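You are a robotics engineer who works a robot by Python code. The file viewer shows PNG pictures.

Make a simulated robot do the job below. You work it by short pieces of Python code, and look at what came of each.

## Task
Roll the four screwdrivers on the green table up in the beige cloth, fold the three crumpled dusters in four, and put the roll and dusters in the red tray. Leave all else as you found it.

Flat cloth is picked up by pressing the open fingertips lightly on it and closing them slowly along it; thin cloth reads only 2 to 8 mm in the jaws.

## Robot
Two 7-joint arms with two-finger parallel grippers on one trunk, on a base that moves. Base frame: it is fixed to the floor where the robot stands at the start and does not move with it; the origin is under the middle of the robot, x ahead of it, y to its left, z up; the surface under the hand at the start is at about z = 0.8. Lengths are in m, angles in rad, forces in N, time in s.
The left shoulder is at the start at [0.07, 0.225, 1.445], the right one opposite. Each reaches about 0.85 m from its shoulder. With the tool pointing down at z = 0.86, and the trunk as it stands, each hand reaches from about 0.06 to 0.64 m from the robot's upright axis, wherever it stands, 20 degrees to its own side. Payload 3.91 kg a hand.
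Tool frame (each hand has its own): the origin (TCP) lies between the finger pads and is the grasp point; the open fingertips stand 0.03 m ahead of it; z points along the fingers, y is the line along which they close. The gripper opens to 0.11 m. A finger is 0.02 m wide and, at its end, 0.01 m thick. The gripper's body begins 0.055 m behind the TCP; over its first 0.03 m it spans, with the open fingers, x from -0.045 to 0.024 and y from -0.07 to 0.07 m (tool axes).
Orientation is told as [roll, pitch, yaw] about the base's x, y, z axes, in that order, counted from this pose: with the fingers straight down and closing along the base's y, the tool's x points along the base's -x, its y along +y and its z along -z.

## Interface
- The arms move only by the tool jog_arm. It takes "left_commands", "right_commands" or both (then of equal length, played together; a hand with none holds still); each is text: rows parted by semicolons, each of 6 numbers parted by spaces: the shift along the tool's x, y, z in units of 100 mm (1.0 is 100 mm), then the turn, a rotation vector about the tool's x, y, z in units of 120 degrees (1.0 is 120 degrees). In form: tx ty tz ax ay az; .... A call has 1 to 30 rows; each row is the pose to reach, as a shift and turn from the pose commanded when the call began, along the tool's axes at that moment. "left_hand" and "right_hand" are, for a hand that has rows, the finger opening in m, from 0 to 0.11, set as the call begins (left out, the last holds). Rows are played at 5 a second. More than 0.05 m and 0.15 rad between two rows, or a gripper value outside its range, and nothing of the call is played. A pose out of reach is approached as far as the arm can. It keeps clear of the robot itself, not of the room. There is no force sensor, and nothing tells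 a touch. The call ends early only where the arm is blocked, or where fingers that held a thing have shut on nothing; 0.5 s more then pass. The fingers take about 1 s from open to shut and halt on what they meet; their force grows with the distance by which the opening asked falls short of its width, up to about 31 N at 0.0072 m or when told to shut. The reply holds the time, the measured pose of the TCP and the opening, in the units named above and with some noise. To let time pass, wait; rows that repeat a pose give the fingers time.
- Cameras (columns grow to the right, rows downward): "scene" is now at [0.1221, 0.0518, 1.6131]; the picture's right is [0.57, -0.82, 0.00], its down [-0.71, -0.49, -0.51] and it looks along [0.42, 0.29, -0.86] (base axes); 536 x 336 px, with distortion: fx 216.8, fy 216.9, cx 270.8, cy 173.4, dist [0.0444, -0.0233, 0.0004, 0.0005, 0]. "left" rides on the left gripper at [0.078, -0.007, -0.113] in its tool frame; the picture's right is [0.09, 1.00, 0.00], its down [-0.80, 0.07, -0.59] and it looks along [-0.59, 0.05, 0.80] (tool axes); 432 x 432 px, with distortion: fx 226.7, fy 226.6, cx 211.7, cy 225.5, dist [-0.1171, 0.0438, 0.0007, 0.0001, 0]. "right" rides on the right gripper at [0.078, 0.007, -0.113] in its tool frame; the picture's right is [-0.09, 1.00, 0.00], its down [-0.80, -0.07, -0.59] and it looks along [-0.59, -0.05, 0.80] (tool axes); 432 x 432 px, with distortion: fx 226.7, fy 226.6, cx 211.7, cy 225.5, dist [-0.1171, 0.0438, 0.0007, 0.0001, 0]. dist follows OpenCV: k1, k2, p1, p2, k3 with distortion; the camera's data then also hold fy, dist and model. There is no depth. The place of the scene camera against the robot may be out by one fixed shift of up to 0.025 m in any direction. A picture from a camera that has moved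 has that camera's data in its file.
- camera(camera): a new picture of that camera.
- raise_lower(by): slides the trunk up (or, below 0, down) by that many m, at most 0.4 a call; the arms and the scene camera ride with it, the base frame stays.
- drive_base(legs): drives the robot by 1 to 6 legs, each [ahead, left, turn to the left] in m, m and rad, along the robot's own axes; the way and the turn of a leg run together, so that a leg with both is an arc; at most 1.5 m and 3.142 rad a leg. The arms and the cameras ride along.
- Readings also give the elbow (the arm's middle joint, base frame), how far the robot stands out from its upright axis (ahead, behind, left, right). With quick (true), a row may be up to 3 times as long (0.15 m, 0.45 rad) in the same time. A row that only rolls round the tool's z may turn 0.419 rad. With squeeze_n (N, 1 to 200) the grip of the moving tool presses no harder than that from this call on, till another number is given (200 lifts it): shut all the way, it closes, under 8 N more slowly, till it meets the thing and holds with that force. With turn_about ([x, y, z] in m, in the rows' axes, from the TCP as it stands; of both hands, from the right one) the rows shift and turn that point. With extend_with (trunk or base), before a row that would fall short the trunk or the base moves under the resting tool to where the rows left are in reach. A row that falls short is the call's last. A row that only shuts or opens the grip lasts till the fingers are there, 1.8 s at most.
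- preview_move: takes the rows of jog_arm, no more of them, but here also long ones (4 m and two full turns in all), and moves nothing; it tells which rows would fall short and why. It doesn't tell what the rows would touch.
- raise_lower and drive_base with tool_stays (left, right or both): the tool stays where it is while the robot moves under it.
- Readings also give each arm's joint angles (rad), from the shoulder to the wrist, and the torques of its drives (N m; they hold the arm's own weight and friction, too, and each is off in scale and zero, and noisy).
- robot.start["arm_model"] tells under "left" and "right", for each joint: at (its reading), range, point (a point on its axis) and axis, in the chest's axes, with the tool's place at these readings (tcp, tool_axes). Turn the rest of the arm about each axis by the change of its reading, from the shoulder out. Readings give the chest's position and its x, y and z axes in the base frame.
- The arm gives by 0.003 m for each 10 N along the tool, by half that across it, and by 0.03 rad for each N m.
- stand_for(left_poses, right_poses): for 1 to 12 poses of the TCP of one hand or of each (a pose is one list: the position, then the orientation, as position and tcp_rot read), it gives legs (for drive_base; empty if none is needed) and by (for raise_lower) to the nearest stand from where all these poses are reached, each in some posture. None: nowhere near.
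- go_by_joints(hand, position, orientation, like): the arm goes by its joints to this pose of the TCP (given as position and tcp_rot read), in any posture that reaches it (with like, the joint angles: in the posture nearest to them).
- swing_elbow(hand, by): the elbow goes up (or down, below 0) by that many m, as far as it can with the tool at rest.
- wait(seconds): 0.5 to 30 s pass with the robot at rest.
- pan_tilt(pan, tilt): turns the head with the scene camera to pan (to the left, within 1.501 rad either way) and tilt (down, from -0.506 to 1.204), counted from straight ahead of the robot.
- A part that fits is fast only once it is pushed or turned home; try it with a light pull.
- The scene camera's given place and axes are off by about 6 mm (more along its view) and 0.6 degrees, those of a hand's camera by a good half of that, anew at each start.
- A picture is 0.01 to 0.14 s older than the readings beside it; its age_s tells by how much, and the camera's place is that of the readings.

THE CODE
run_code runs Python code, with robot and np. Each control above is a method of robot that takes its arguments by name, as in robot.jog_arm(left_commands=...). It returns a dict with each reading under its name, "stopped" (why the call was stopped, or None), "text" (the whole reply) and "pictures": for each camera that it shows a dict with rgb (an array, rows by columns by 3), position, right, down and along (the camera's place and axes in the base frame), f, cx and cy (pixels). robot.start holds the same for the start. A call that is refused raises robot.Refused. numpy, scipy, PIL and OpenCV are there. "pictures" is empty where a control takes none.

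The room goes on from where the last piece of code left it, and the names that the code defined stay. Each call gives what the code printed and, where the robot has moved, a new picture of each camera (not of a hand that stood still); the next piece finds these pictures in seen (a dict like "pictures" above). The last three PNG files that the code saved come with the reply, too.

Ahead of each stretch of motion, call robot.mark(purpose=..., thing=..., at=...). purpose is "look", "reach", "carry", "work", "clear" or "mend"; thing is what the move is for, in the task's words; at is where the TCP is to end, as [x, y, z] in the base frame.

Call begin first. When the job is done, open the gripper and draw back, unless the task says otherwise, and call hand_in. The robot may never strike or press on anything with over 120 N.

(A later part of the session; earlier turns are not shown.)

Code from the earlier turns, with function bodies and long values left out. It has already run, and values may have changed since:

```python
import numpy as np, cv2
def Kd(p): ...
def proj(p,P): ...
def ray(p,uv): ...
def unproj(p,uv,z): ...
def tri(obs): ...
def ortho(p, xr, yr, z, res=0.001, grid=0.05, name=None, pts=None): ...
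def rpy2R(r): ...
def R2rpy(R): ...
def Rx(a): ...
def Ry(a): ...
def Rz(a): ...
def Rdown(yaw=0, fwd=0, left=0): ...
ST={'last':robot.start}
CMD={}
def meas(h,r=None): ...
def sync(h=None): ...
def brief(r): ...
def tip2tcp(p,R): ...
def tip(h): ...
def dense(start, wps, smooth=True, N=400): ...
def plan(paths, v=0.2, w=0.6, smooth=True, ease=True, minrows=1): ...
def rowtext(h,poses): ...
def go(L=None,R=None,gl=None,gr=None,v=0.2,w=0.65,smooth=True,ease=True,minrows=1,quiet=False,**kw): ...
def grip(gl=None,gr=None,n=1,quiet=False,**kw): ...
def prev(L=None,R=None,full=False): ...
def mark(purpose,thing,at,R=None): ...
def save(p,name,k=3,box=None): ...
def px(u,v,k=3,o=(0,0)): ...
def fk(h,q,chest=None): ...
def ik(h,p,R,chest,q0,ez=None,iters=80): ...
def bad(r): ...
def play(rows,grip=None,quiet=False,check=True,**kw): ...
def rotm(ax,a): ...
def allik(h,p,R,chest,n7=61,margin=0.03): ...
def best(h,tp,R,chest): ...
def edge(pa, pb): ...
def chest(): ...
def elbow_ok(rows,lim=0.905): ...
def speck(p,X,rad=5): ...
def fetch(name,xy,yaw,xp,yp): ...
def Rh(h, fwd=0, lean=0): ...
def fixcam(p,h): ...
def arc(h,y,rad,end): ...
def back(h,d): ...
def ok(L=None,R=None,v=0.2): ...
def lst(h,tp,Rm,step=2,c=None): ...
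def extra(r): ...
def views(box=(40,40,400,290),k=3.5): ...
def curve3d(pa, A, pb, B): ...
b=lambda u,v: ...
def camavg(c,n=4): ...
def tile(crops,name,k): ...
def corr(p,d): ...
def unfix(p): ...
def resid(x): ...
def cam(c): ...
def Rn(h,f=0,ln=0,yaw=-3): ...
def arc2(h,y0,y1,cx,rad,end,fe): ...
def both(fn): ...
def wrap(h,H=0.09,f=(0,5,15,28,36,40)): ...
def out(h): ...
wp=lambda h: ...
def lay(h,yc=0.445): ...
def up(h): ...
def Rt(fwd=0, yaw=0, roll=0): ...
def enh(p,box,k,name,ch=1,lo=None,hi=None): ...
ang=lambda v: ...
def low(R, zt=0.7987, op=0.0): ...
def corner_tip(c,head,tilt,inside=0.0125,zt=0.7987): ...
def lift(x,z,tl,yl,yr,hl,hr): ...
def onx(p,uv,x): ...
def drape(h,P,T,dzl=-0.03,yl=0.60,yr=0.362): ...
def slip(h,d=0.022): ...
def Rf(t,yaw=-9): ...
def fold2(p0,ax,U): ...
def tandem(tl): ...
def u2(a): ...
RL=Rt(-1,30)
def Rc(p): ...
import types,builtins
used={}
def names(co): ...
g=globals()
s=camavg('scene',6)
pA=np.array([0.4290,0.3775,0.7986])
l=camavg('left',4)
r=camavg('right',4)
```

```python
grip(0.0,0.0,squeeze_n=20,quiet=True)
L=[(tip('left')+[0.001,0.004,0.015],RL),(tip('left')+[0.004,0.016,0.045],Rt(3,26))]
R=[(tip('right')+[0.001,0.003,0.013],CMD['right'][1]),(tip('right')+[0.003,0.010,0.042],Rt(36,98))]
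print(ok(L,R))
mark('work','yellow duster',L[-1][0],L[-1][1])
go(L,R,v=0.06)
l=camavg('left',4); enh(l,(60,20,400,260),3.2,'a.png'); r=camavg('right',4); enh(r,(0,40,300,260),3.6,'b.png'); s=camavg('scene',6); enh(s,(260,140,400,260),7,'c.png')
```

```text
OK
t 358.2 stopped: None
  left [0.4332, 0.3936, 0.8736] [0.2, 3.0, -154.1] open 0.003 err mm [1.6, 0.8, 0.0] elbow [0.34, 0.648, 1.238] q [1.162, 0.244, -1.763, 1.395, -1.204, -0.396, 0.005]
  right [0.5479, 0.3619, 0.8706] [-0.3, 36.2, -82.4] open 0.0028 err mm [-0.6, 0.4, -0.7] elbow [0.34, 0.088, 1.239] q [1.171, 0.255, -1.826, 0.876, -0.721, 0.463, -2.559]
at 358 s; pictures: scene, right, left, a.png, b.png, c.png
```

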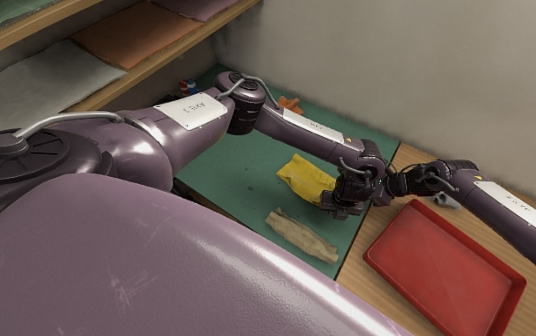

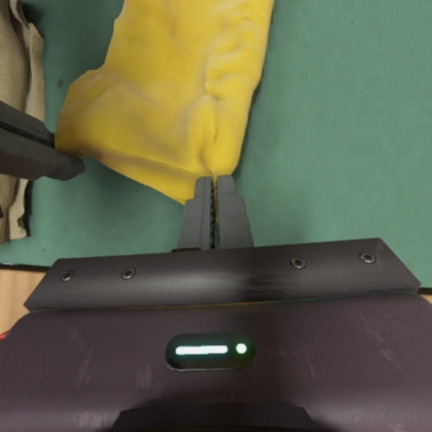

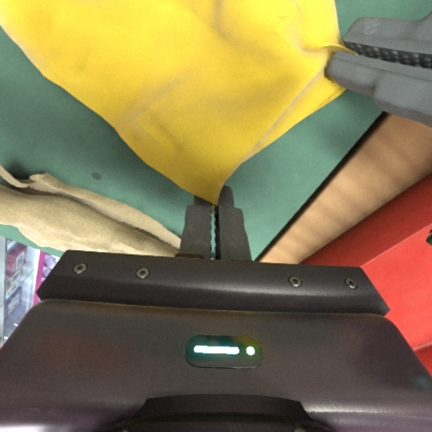

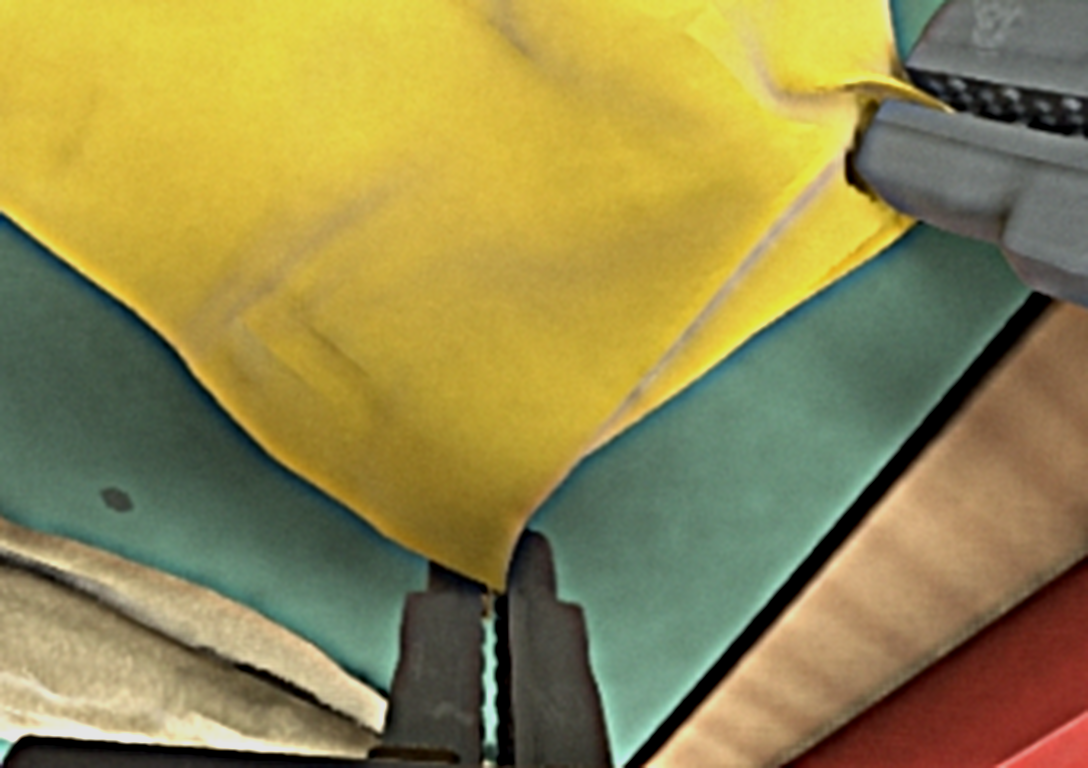

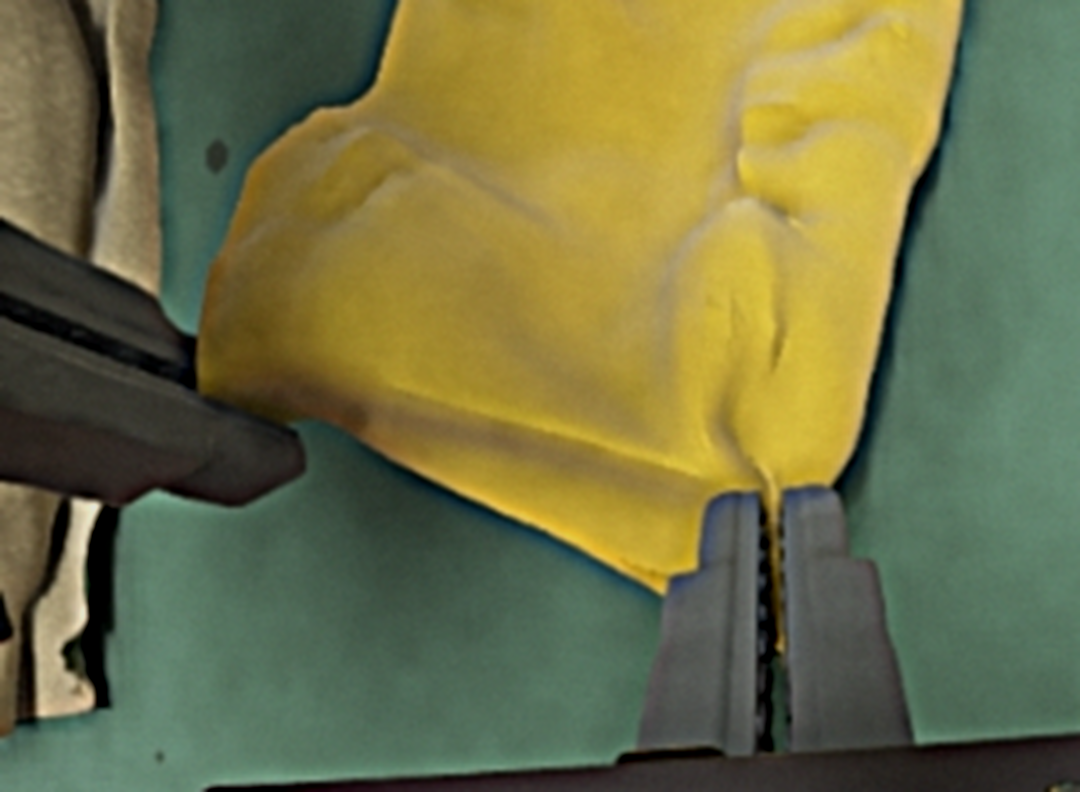

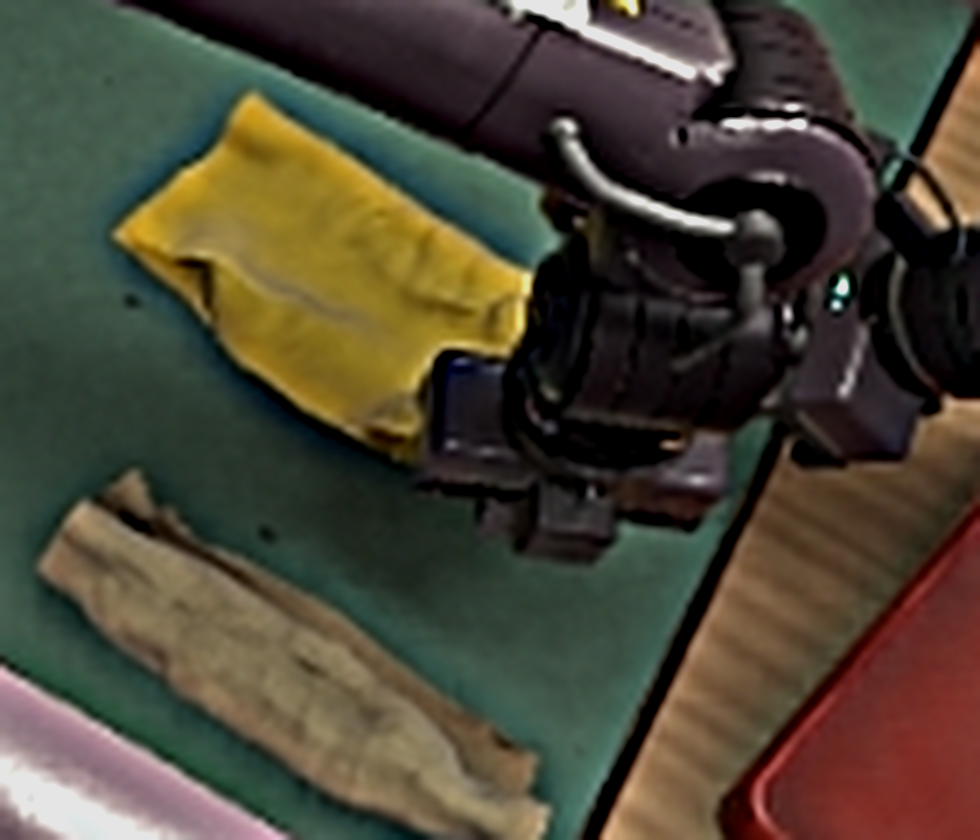

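```python
dd=np.linalg.norm(tip('left')-tip('right')); print(dd,tip('left'),tip('right'))
def pair(W,d):
    L=[];R=[]
    for c,ph,(tl,hl),(tr,hr) in W:
        c=np.array(c,float); L.append((c-d/2*u2(ph),Rt(tl,hl))); R.append((c+d/2*u2(ph),Rt(tr,hr)))
    return L,R
W=[((0.495,0.42,0.90),-25,(10,8),(38,82)),((0.495,0.47,0.96),-55,(25,-15),(42,55)),((0.485,0.505,1.025),-90,(45,-30),(50,30))]
L,R=pair(W,0.114); rows=plan({'left':L,'right':R},0.12); print(ok(L,R),np.round(max([elbow_ok([q]) for q in rows['left']]),3))
c=chest()+[0,0,0.08]
for x,z,tl,hd in [(0.42,1.09,55,25),(0.42,1.09,65,25),(0.45,1.09,55,25),(0.58,0.95,40,28),(0.44,0.83,38,35)]:
    print(x,z,tl,best('left',np.array([x,0.562,z]),Rt(tl,-hd),c),best('right',np.array([x,0.448,z]),Rt(tl,hd),c))
```

```text
0.11397958351464199 [0.433  0.3935 0.8436] [0.546      0.379      0.84707785]
OK 0.879
0.42 1.09 55 m0.17 z1.19 m0.47 z1.23
0.42 1.09 65 m0.23 z1.40 m0.31 z1.18
0.45 1.09 55 m0.25 z1.17 m0.51 z1.23
0.58 0.95 40 m0.98 z1.29 m0.65 z1.26
0.44 0.83 38 m0.92 z1.27 m0.68 z1.19
at 358 s; pictures: scene
```

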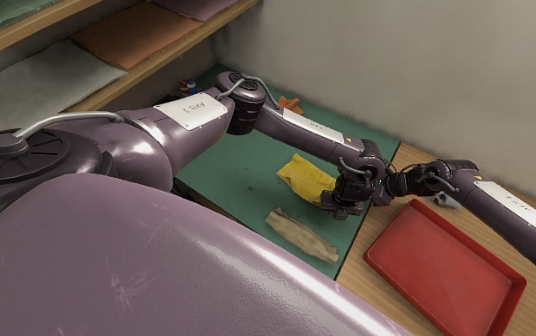

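```python
mark('work','yellow duster',np.array(L[-1][0])+[0,0,0.08],L[-1][1])
go(L,R,v=0.13,w=0.55)
r=robot.raise_lower(by=0.08); ST['last']=r; sync(); brief(r)
l=camavg('left',4); r=camavg('right',4); s=camavg('scene',6); save(l,'a.png',2.2); save(r,'b.png',2.2); enh(s,(240,110,380,240),7,'c.png')
```

```text
t 361.2 stopped: None
  left [0.465, 0.5695, 1.044] [0.5, 45.1, 149.3] open 0.0035 err mm [-1.6, -3.1, -2.2] elbow [0.144, 0.885, 1.341] q [1.436, 1.375, -1.957, 2.22, -0.316, -0.393, -1.644]
  right [0.465, 0.4406, 1.0473] [-1.4, 50.5, -150.7] open 0.003 err mm [-0.1, 4.1, 3.0] elbow [0.293, 0.012, 1.206] q [0.962, 0.525, -1.501, 1.993, -0.389, -1.03, -1.559]
t 362.7 stopped: None
  left [0.4643, 0.5703, 1.1238] [0.5, 45.1, 149.3] open 0.0035 err mm [0.0, 0.0, 0.0] elbow [0.144, 0.8861, 1.423] q [1.473, 1.375, -1.998, 2.224, -0.307, -0.393, -1.642]
  right [0.4648, 0.4413, 1.1273] [-1.2, 50.7, -150.8] open 0.003 err mm [0.0, 0.0, 0.0] elbow [0.293, 0.012, 1.286] q [0.965, 0.524, -1.51, 1.995, -0.374, -1.037, -1.564]
at 363 s; pictures: scene, right, left, a.png, b.png, c.png
```

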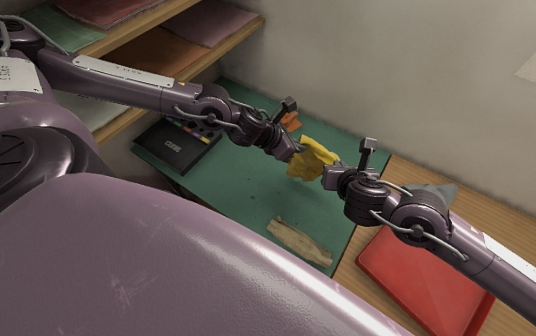

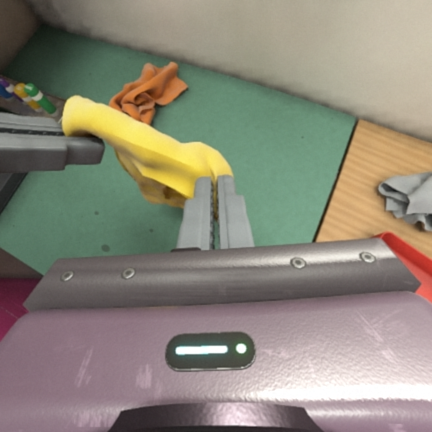

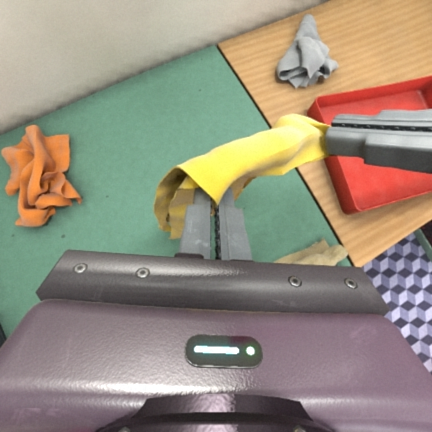

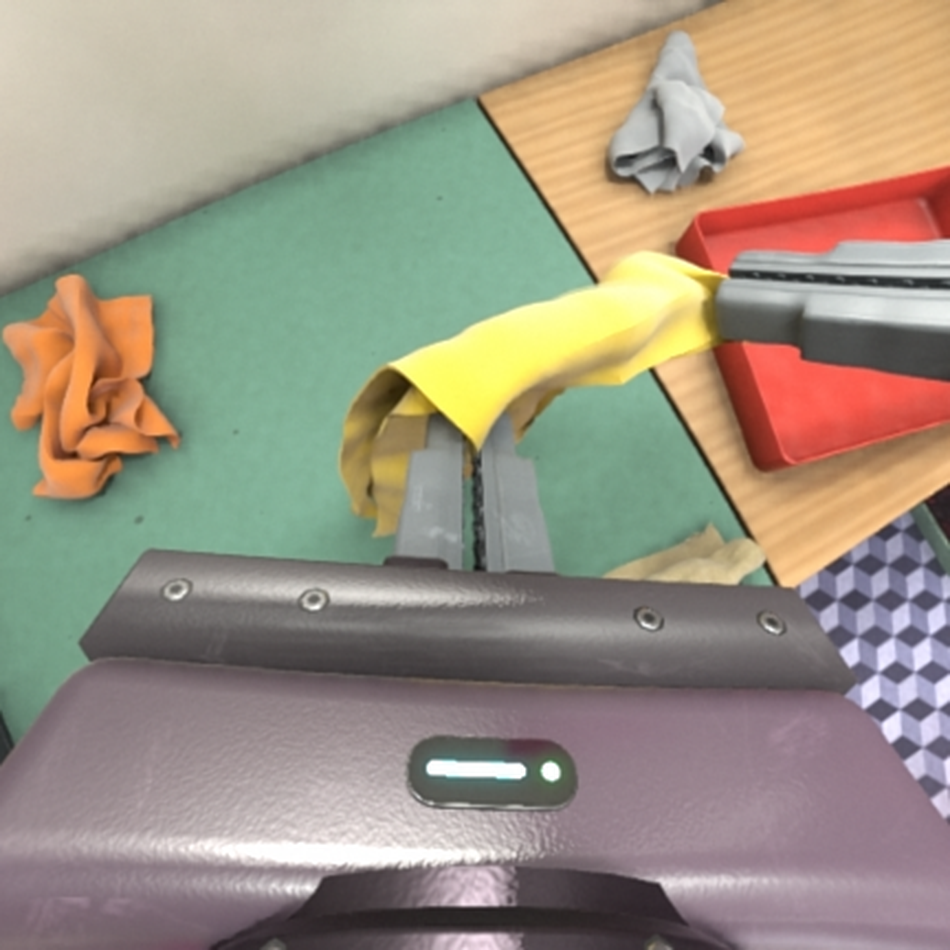

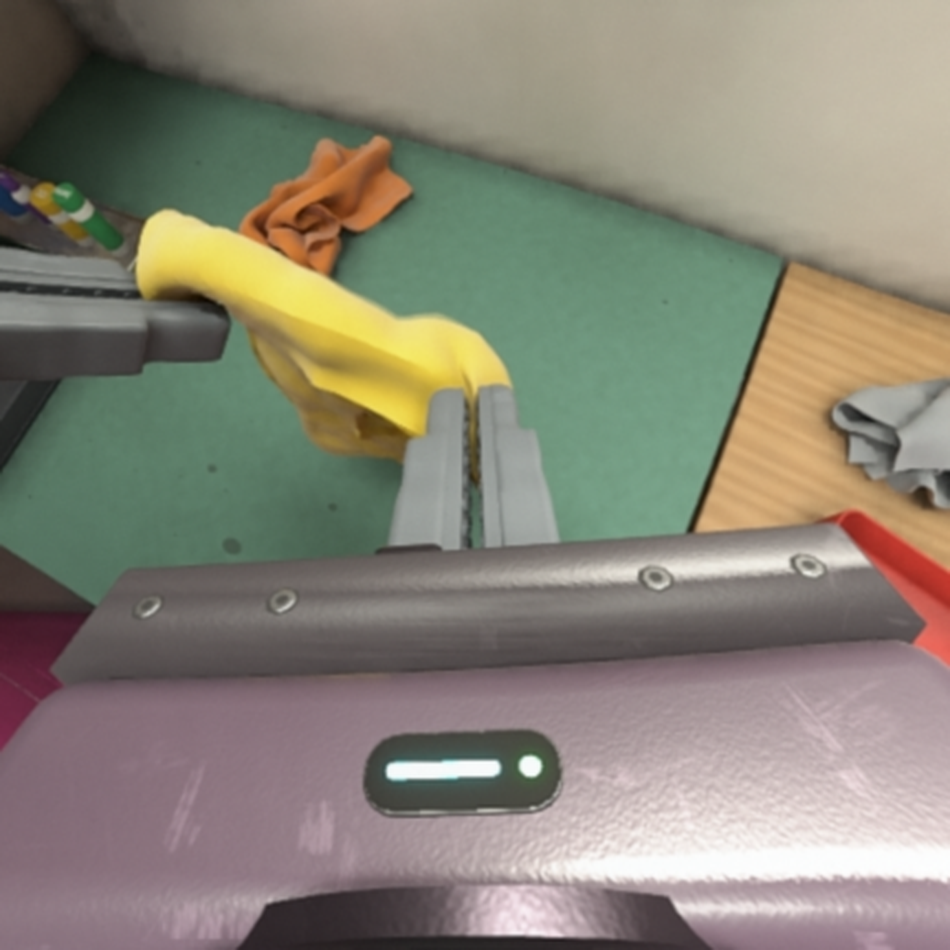

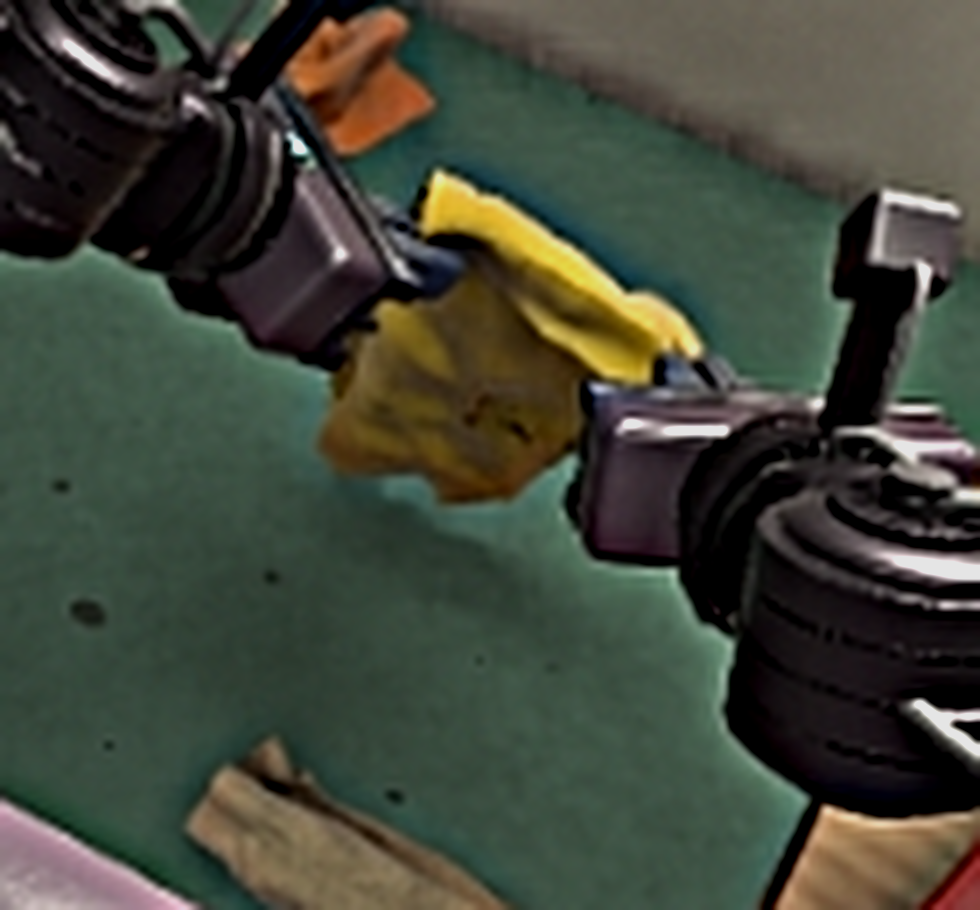

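```python
L=[(tip('left')+[0,-0.007,0],CMD['left'][1])]; R=[(tip('right')+[0,0.007,0],CMD['right'][1])]
mark('work','yellow duster',L[-1][0],L[-1][1])
go(L,R,v=0.05); sync(); print(tip('left'),tip('right'))
l=camavg('left',6); r=camavg('right',6); s=camavg('scene',8); enh(l,(130,130,290,260),6,'a.png'); enh(r,(80,110,260,240),6,'b.png'); enh(s,(270,130,350,200),12,'c.png')
```

```text
t 363.7 stopped: None
  left [0.4665, 0.568, 1.1247] [0.1, 45.2, 149.9] open 0.003 err mm [2.2, 4.7, 0.9] elbow [0.148, 0.885, 1.423] q [1.47, 1.361, -1.993, 2.225, -0.309, -0.419, -1.625]
  right [0.4648, 0.4454, 1.1243] [-0.1, 50.2, -150.3] open 0.0028 err mm [0.0, -2.9, -3.0] elbow [0.295, 0.019, 1.283] q [0.958, 0.499, -1.506, 1.977, -0.391, -1.058, -1.559]
[0.48488582 0.55726664 1.10356338] [0.48478566 0.45687479 1.10509317]
at 364 s; pictures: scene, right, a.png, b.png, c.png
```

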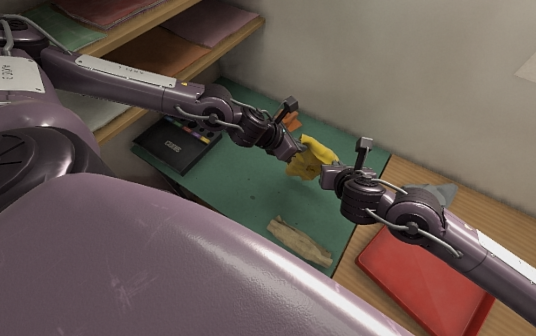

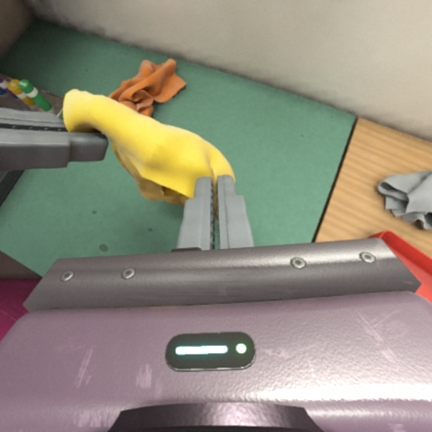

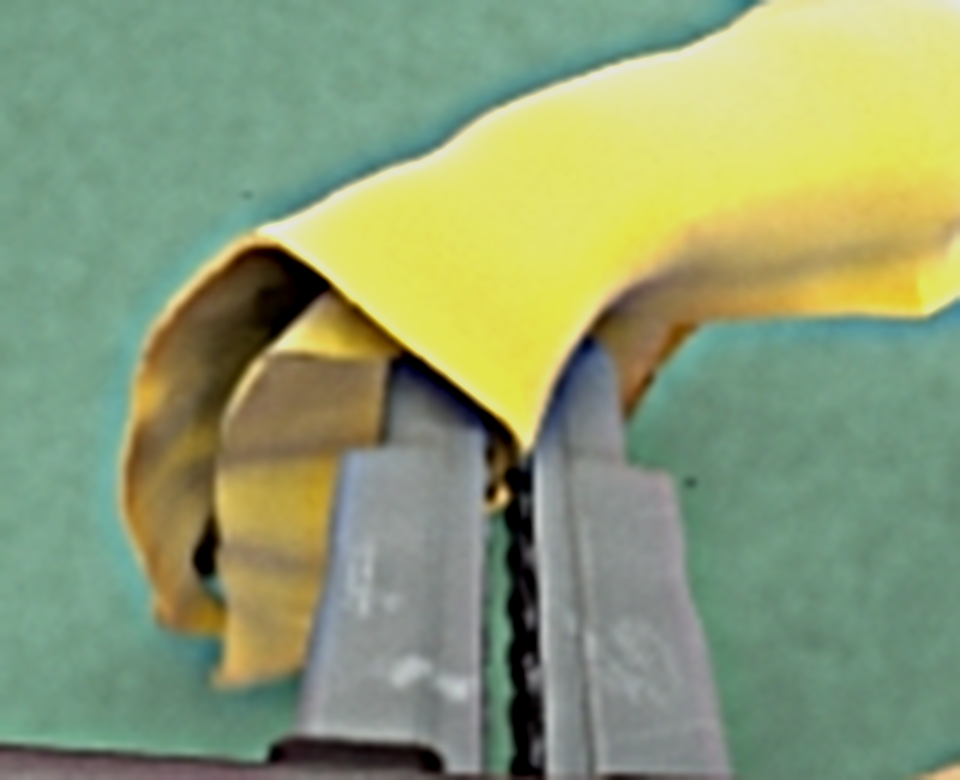

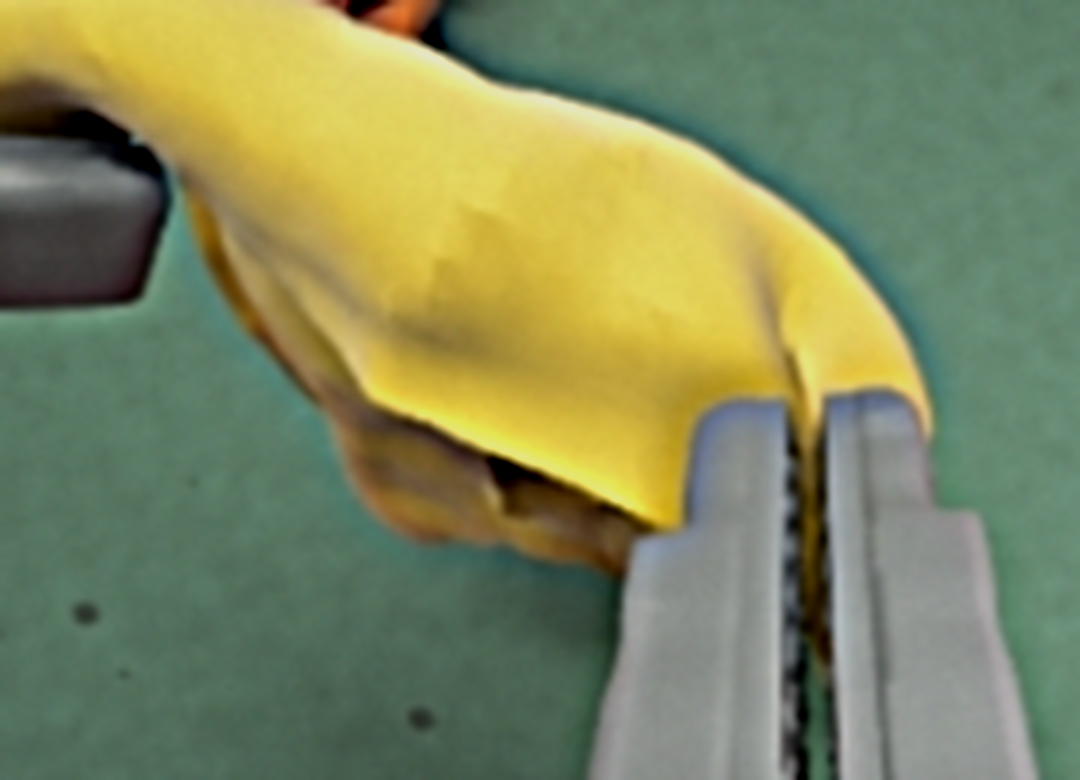

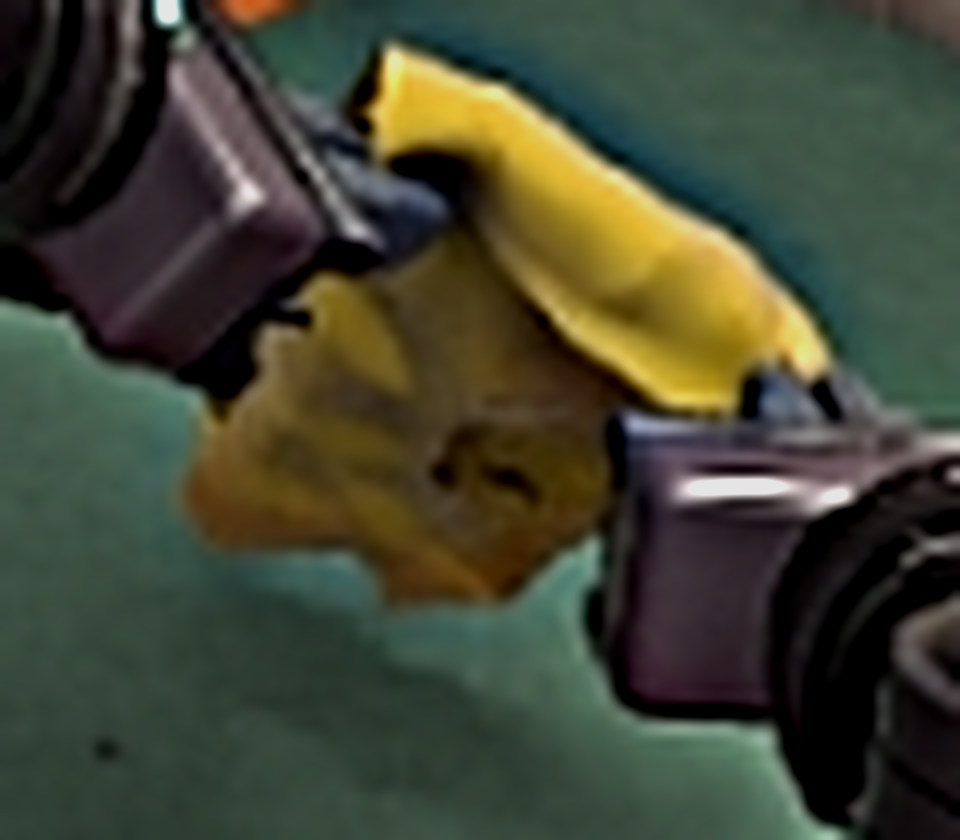

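```python
W=[((0.45,0.535,1.095),-90,(50,-28),(52,30)),((0.425,0.562,1.066),-90,(54,-26),(54,32)),((0.458,0.565,1.036),-90,(50,-27),(51,32)),((0.52,0.565,0.985),-90,(42,-28),(46,32)),((0.568,0.565,0.935),-90,(36,-28),(44,32))]
L,R=pair(W,0.101); rows=plan({'left':L,'right':R},0.12); print(ok(L,R),np.round(max([elbow_ok([q]) for q in rows['left']]),3))
W2=W+[((0.53,0.565,0.91),-90,(34,-30),(42,34)),((0.475,0.565,0.86),-90,(32,-32),(40,35)),((0.46,0.565,0.828),-90,(32,-32),(40,35))]
print(ok(*pair(W2,0.101)))
```

```text
OK 0.892
OK
at 364 s; pictures: scene
```

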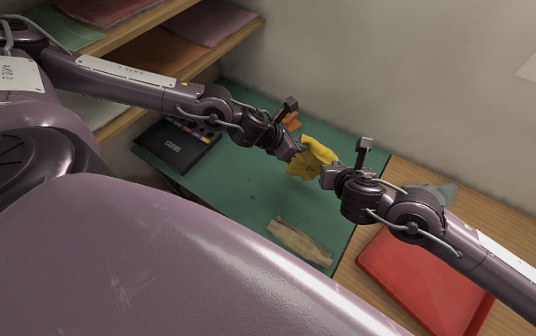

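```python
mark('work','yellow duster',L[-1][0],L[-1][1])
go(L,R,v=0.11,w=0.5)
l=camavg('left',4); r=camavg('right',4); s=camavg('scene',8); save(l,'a.png',3,(60,60,400,280)); save(r,'b.png',3,(20,60,360,280)); ortho(s,(0.38,0.70),(0.42,0.76),0.802,0.0004,0.02,'c.png')
```

```text
t 367.4 stopped: None
  left [0.5522, 0.6231, 0.9597] [0.0, 36.1, 152.0] open 0.003 err mm [-0.2, -0.7, 0.4] elbow [0.244, 0.829, 1.367] q [1.225, 0.953, -2.018, 1.532, -0.188, -0.182, -1.62]
  right [0.5499, 0.5035, 0.9567] [-0.3, 44.2, -148.0] open 0.0028 err mm [-0.4, 0.0, 0.1] elbow [0.316, 0.137, 1.266] q [0.97, 0.091, -1.761, 1.145, -0.202, -0.611, -1.597]
at 367 s; pictures: scene, right, left, a.png, b.png, c.png
```

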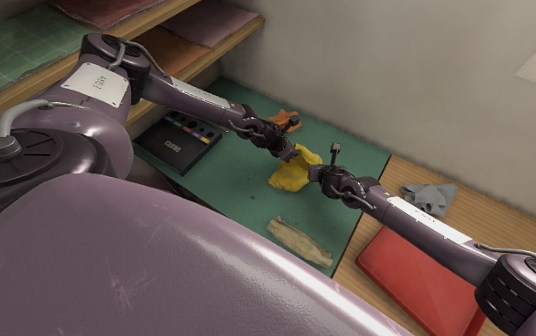

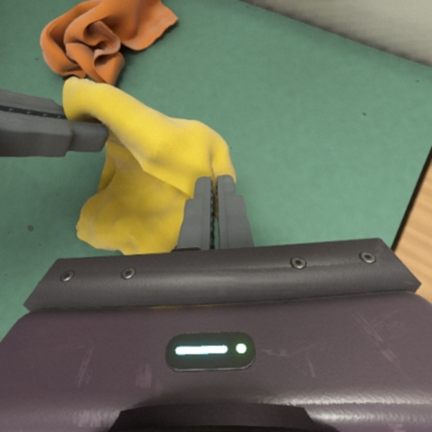

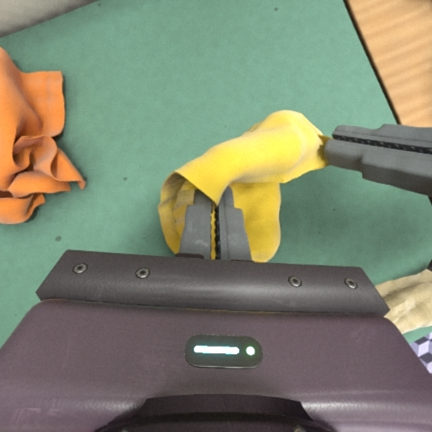

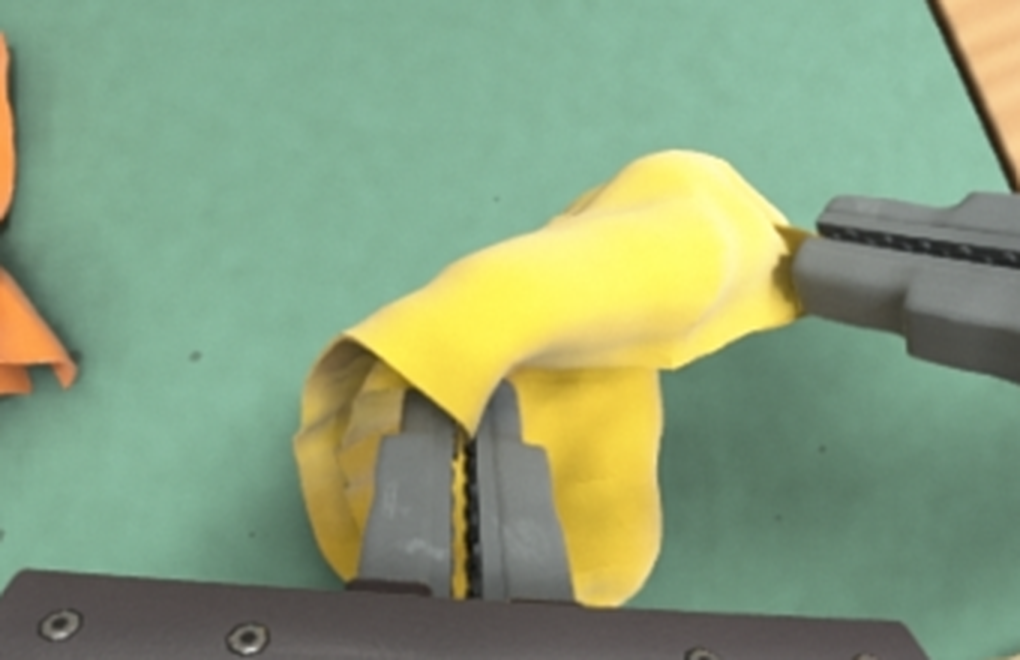

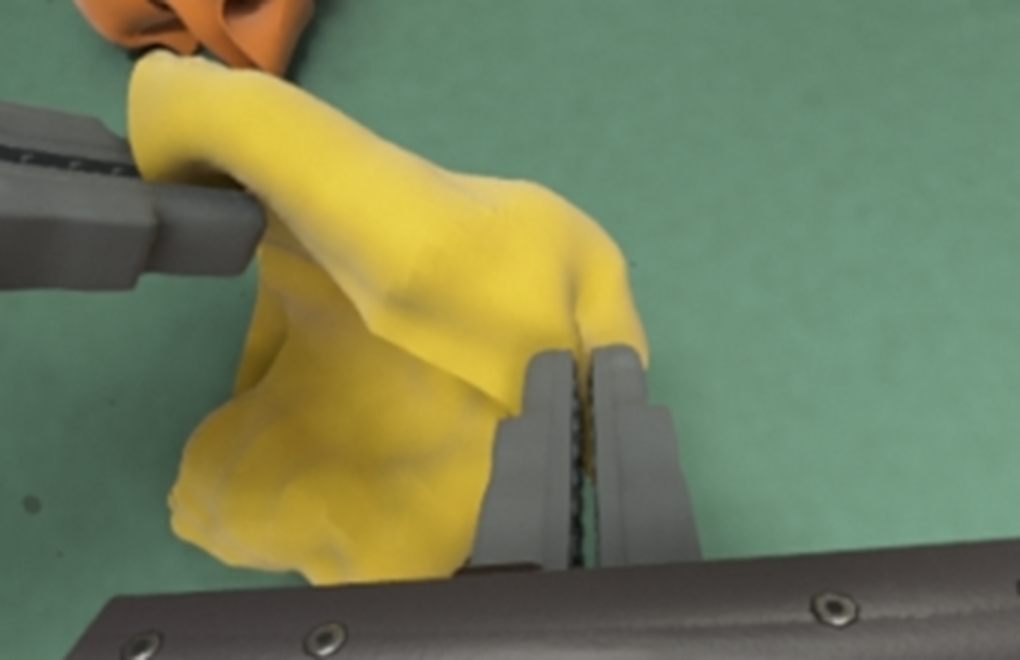

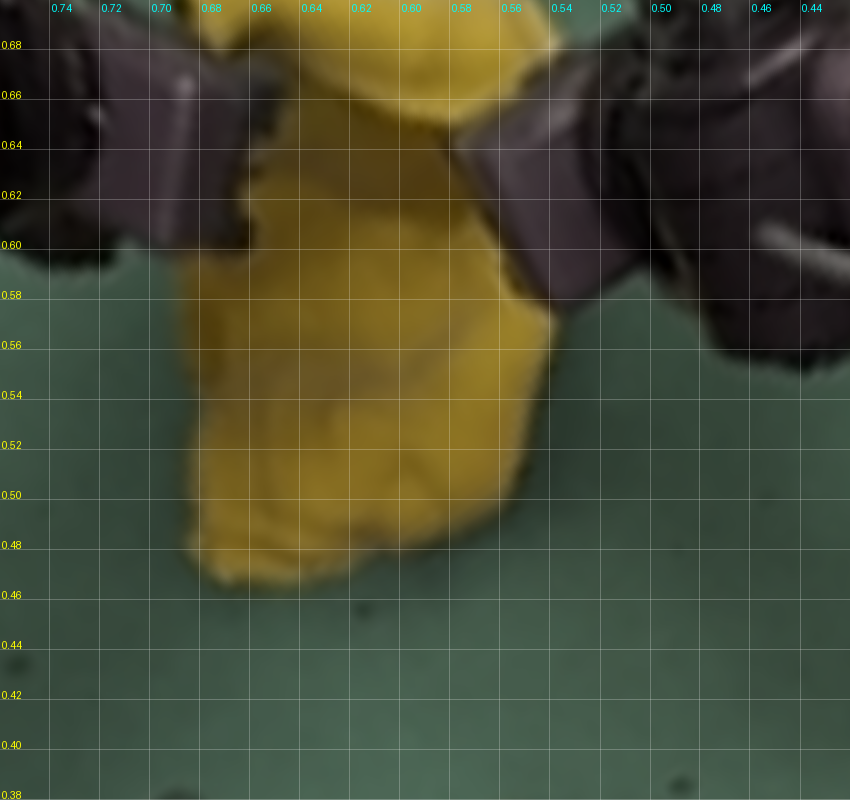

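```python
l=camavg('left',12); r=camavg('right',12); s=camavg('scene',16); enh(r,(65,160,195,265),8,'a.png'); enh(l,(220,160,300,275),8,'b.png'); enh(s,(260,150,320,200),16,'c.png')
```

```text
at 367 s; pictures: a.png, b.png, c.png
```

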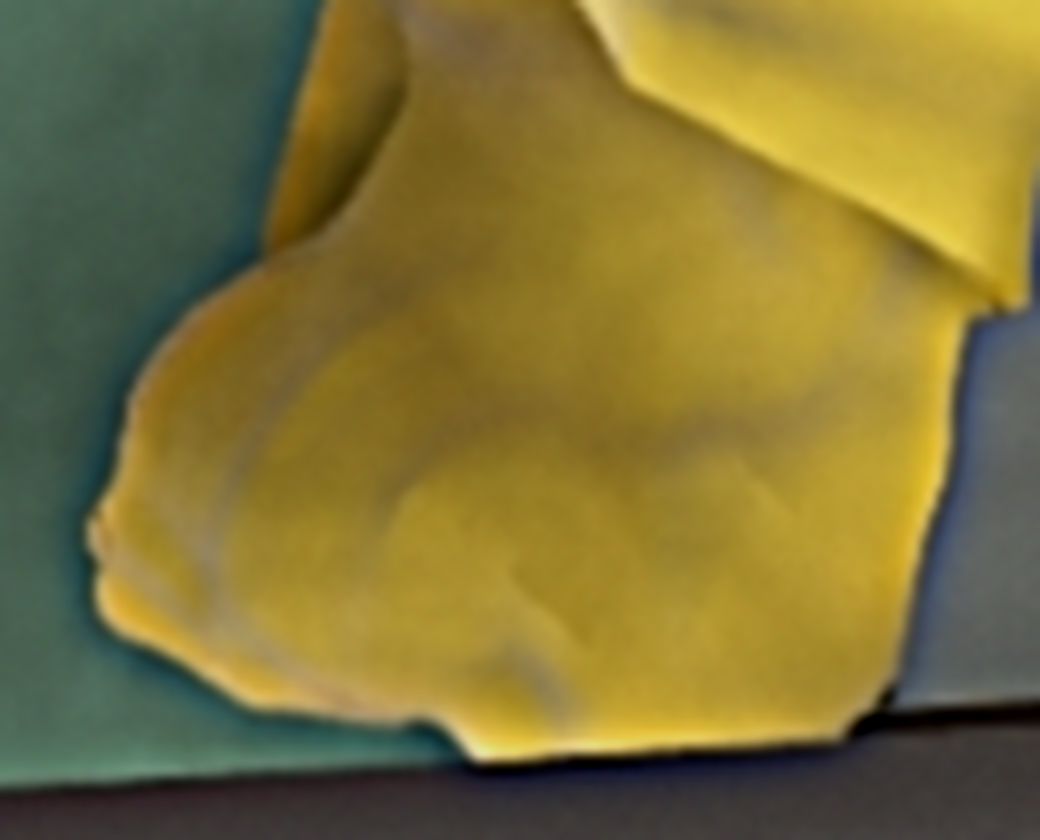

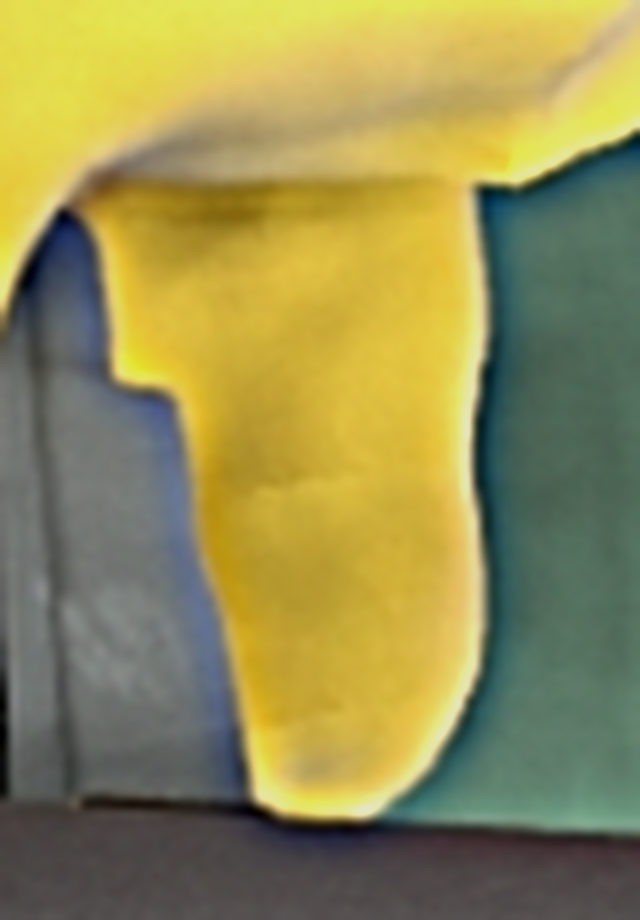

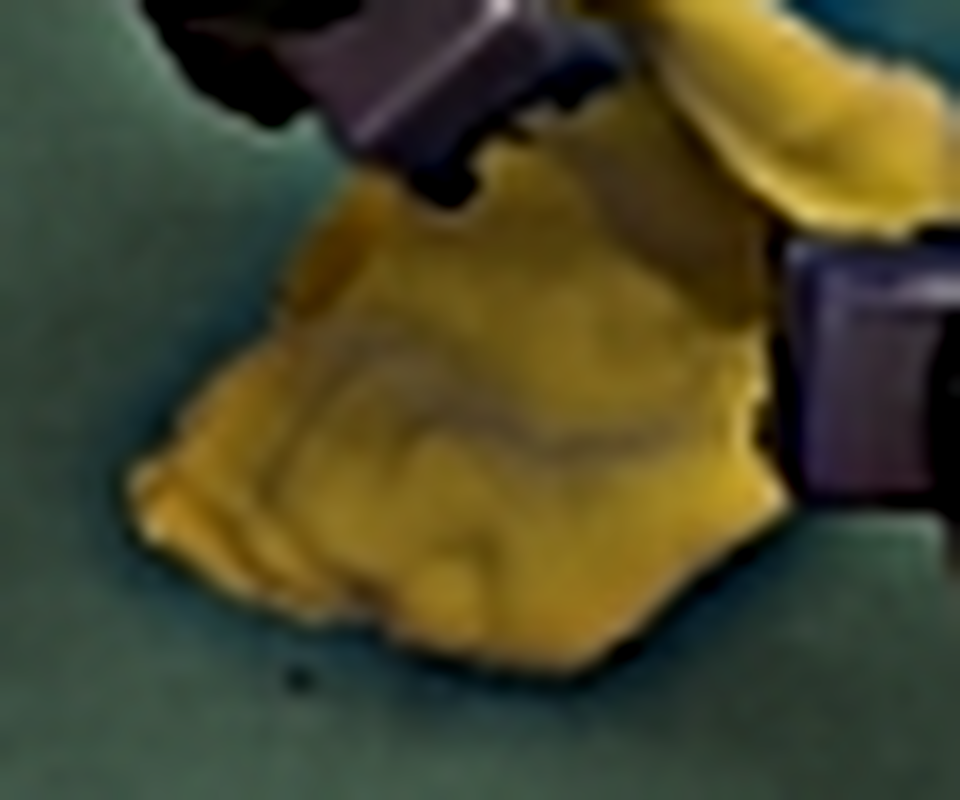

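```python
for xe,ze,tr in [(0.69,0.94,58),(0.68,0.955,56),(0.67,0.975,56),(0.66,0.99,56)]:
    W=[((0.62,0.558,0.5*(0.935+ze)),-90,(44,-26),(50,32)),((xe,0.55,ze),-90,(50,-24),(tr,32))]
    print(xe,ze,ok(*pair(W,0.101)))
```

```text
0.69 0.94 OK
0.68 0.955 OK
0.67 0.975 OK
0.66 0.99 OK
at 367 s; pictures: scene
```

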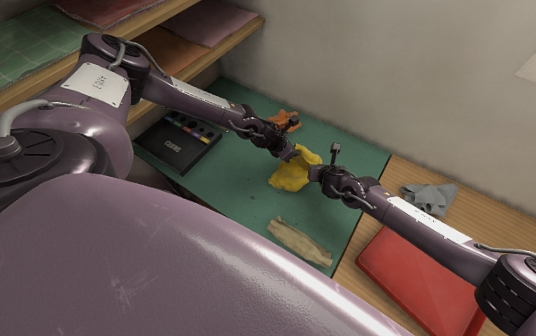

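```python
W=[((0.62,0.56,0.952),-90,(43,-26),(50,32)),((0.675,0.555,0.965),-90,(48,-24),(56,31))]
L,R=pair(W,0.100)
mark('work','yellow duster',L[-1][0],L[-1][1])
go(L,R,v=0.1,w=0.5)
s=camavg('scene',12); ortho(s,(0.38,0.70),(0.42,0.76),0.802,0.0004,0.02,'a.png'); enh(s,(255,135,335,200),13,'b.png')
```

```text
t 369.3 stopped: None
  left [0.6552, 0.6142, 0.985] [0.2, 47.9, 156.1] open 0.003 err mm [0.6, 0.1, -0.1] elbow [0.274, 0.795, 1.346] q [1.173, 0.791, -1.915, 1.246, -0.047, -0.094, -1.59]
  right [0.6532, 0.4929, 0.9815] [-0.8, 56.1, -149.5] open 0.0028 err mm [-0.5, 0.7, -0.3] elbow [0.321, 0.166, 1.274] q [1.004, -0.003, -1.784, 0.812, 0.009, -0.36, -1.658]
at 369 s; pictures: scene, right, left, a.png, b.png
```

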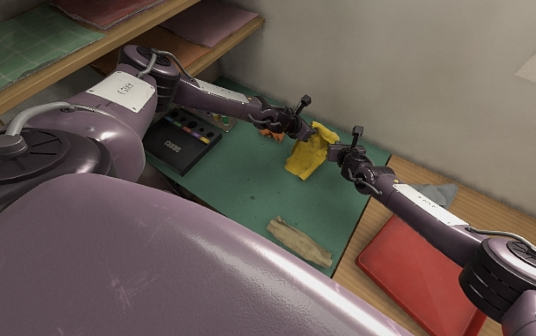

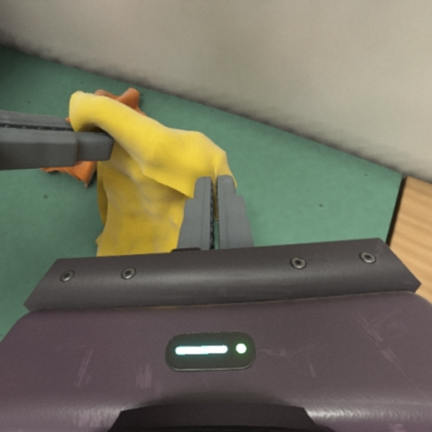

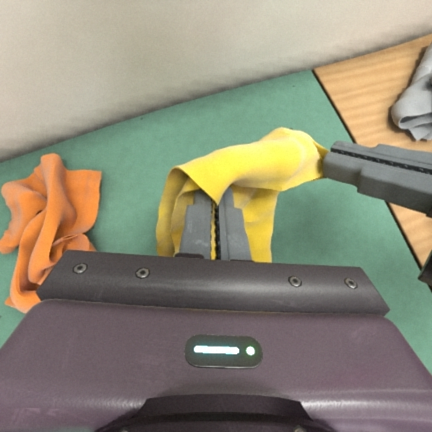

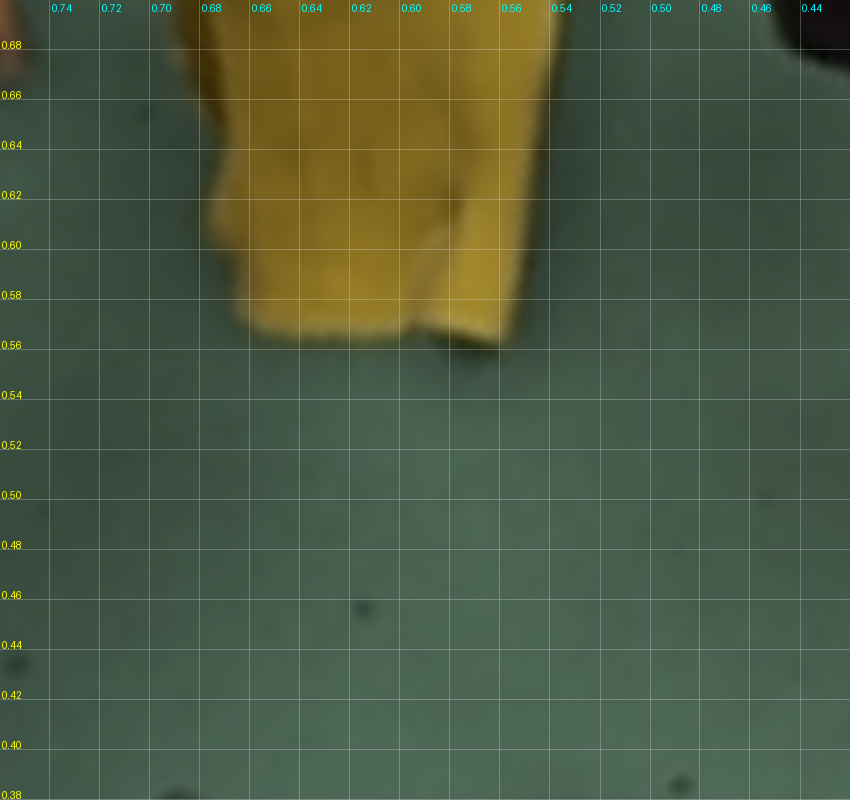

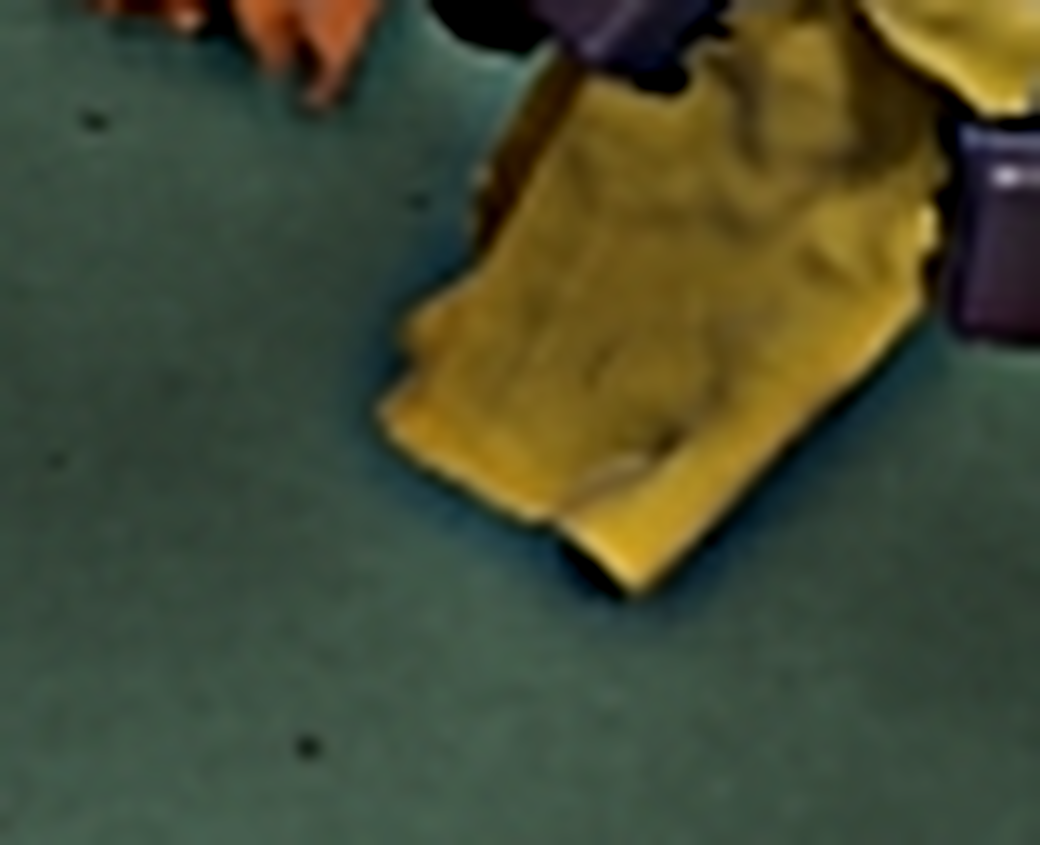

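```python
def fb(tr,hr):
    W=[((0.665,0.575,0.945),-90,(44,-26),(54,(31+hr)/2)),((0.625,0.602,0.895),-90,(38,-28),(tr+2,hr)),((0.586,0.614,0.852),-88,(34,-28),(tr,hr)),((0.574,0.615,0.829),-86,(32,-28),(tr,hr))]
    return pair(W,0.098)
for tr,hr in [(42,35),(46,42),(50,48),(52,55)]:
    L,R=fb(tr,hr); print(tr,hr,ok(L,R)[:140],best('right',R[-1][0],R[-1][1],chest()))
```

```text
42 35 [6] right hand would fall short: row 3, 4, 5, 6 (row 3: the arm would meet the robot's body; short by 0.011 m and 0.035 rad; the last pose i    --   
46 42 [6] right hand would fall short: row 4, 5, 6 (row 4: the arm would meet the robot's body; short by 0.033 m and 0.017 rad; the last pose is i    --   
50 48 [7] right hand would fall short: row 4, 5, 6, 7 (row 4: the arm would meet the robot's body; short by 0.006 m and 0.017 rad; the last pose i    --   
52 55 [7] right hand would fall short: row 4, 5, 6, 7 (row 4: the arm would meet the robot's body; short by 0.011 m and 0.035 rad; the last pose i    --
at 369 s; pictures: scene
```

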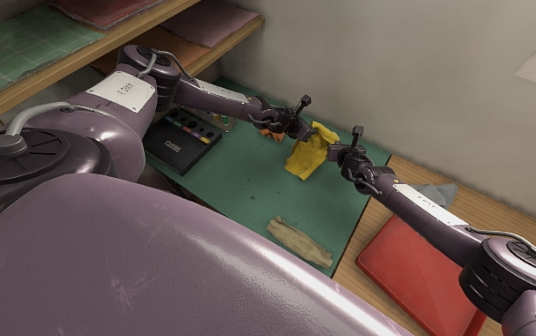

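```python
for by,cz in [(0.367,1.36),(0.367,1.32),(0.40,1.36),(0.417,1.36),(0.417,1.40)]:
    c=np.array([chest()[0],by,cz])
    print(by,cz,[best('right',np.array([0.578,0.566,0.829]),Rt(tr,hr),c) for tr,hr in [(42,35),(46,42),(50,48)]])
```

```text
0.367 1.36 ['m0.22 z1.16', 'm0.28 z1.15', 'm0.31 z1.16']
0.367 1.32 ['m0.30 z1.12', 'm0.35 z1.13', 'm0.40 z1.12']
0.4 1.36 ['m0.35 z1.15', 'm0.41 z1.15', 'm0.43 z1.14']
0.417 1.36 ['m0.40 z1.15', 'm0.46 z1.14', 'm0.49 z1.14']
0.417 1.4 ['m0.31 z1.18', 'm0.36 z1.18', 'm0.38 z1.18']
at 369 s; pictures: none, as the robot has not moved
```

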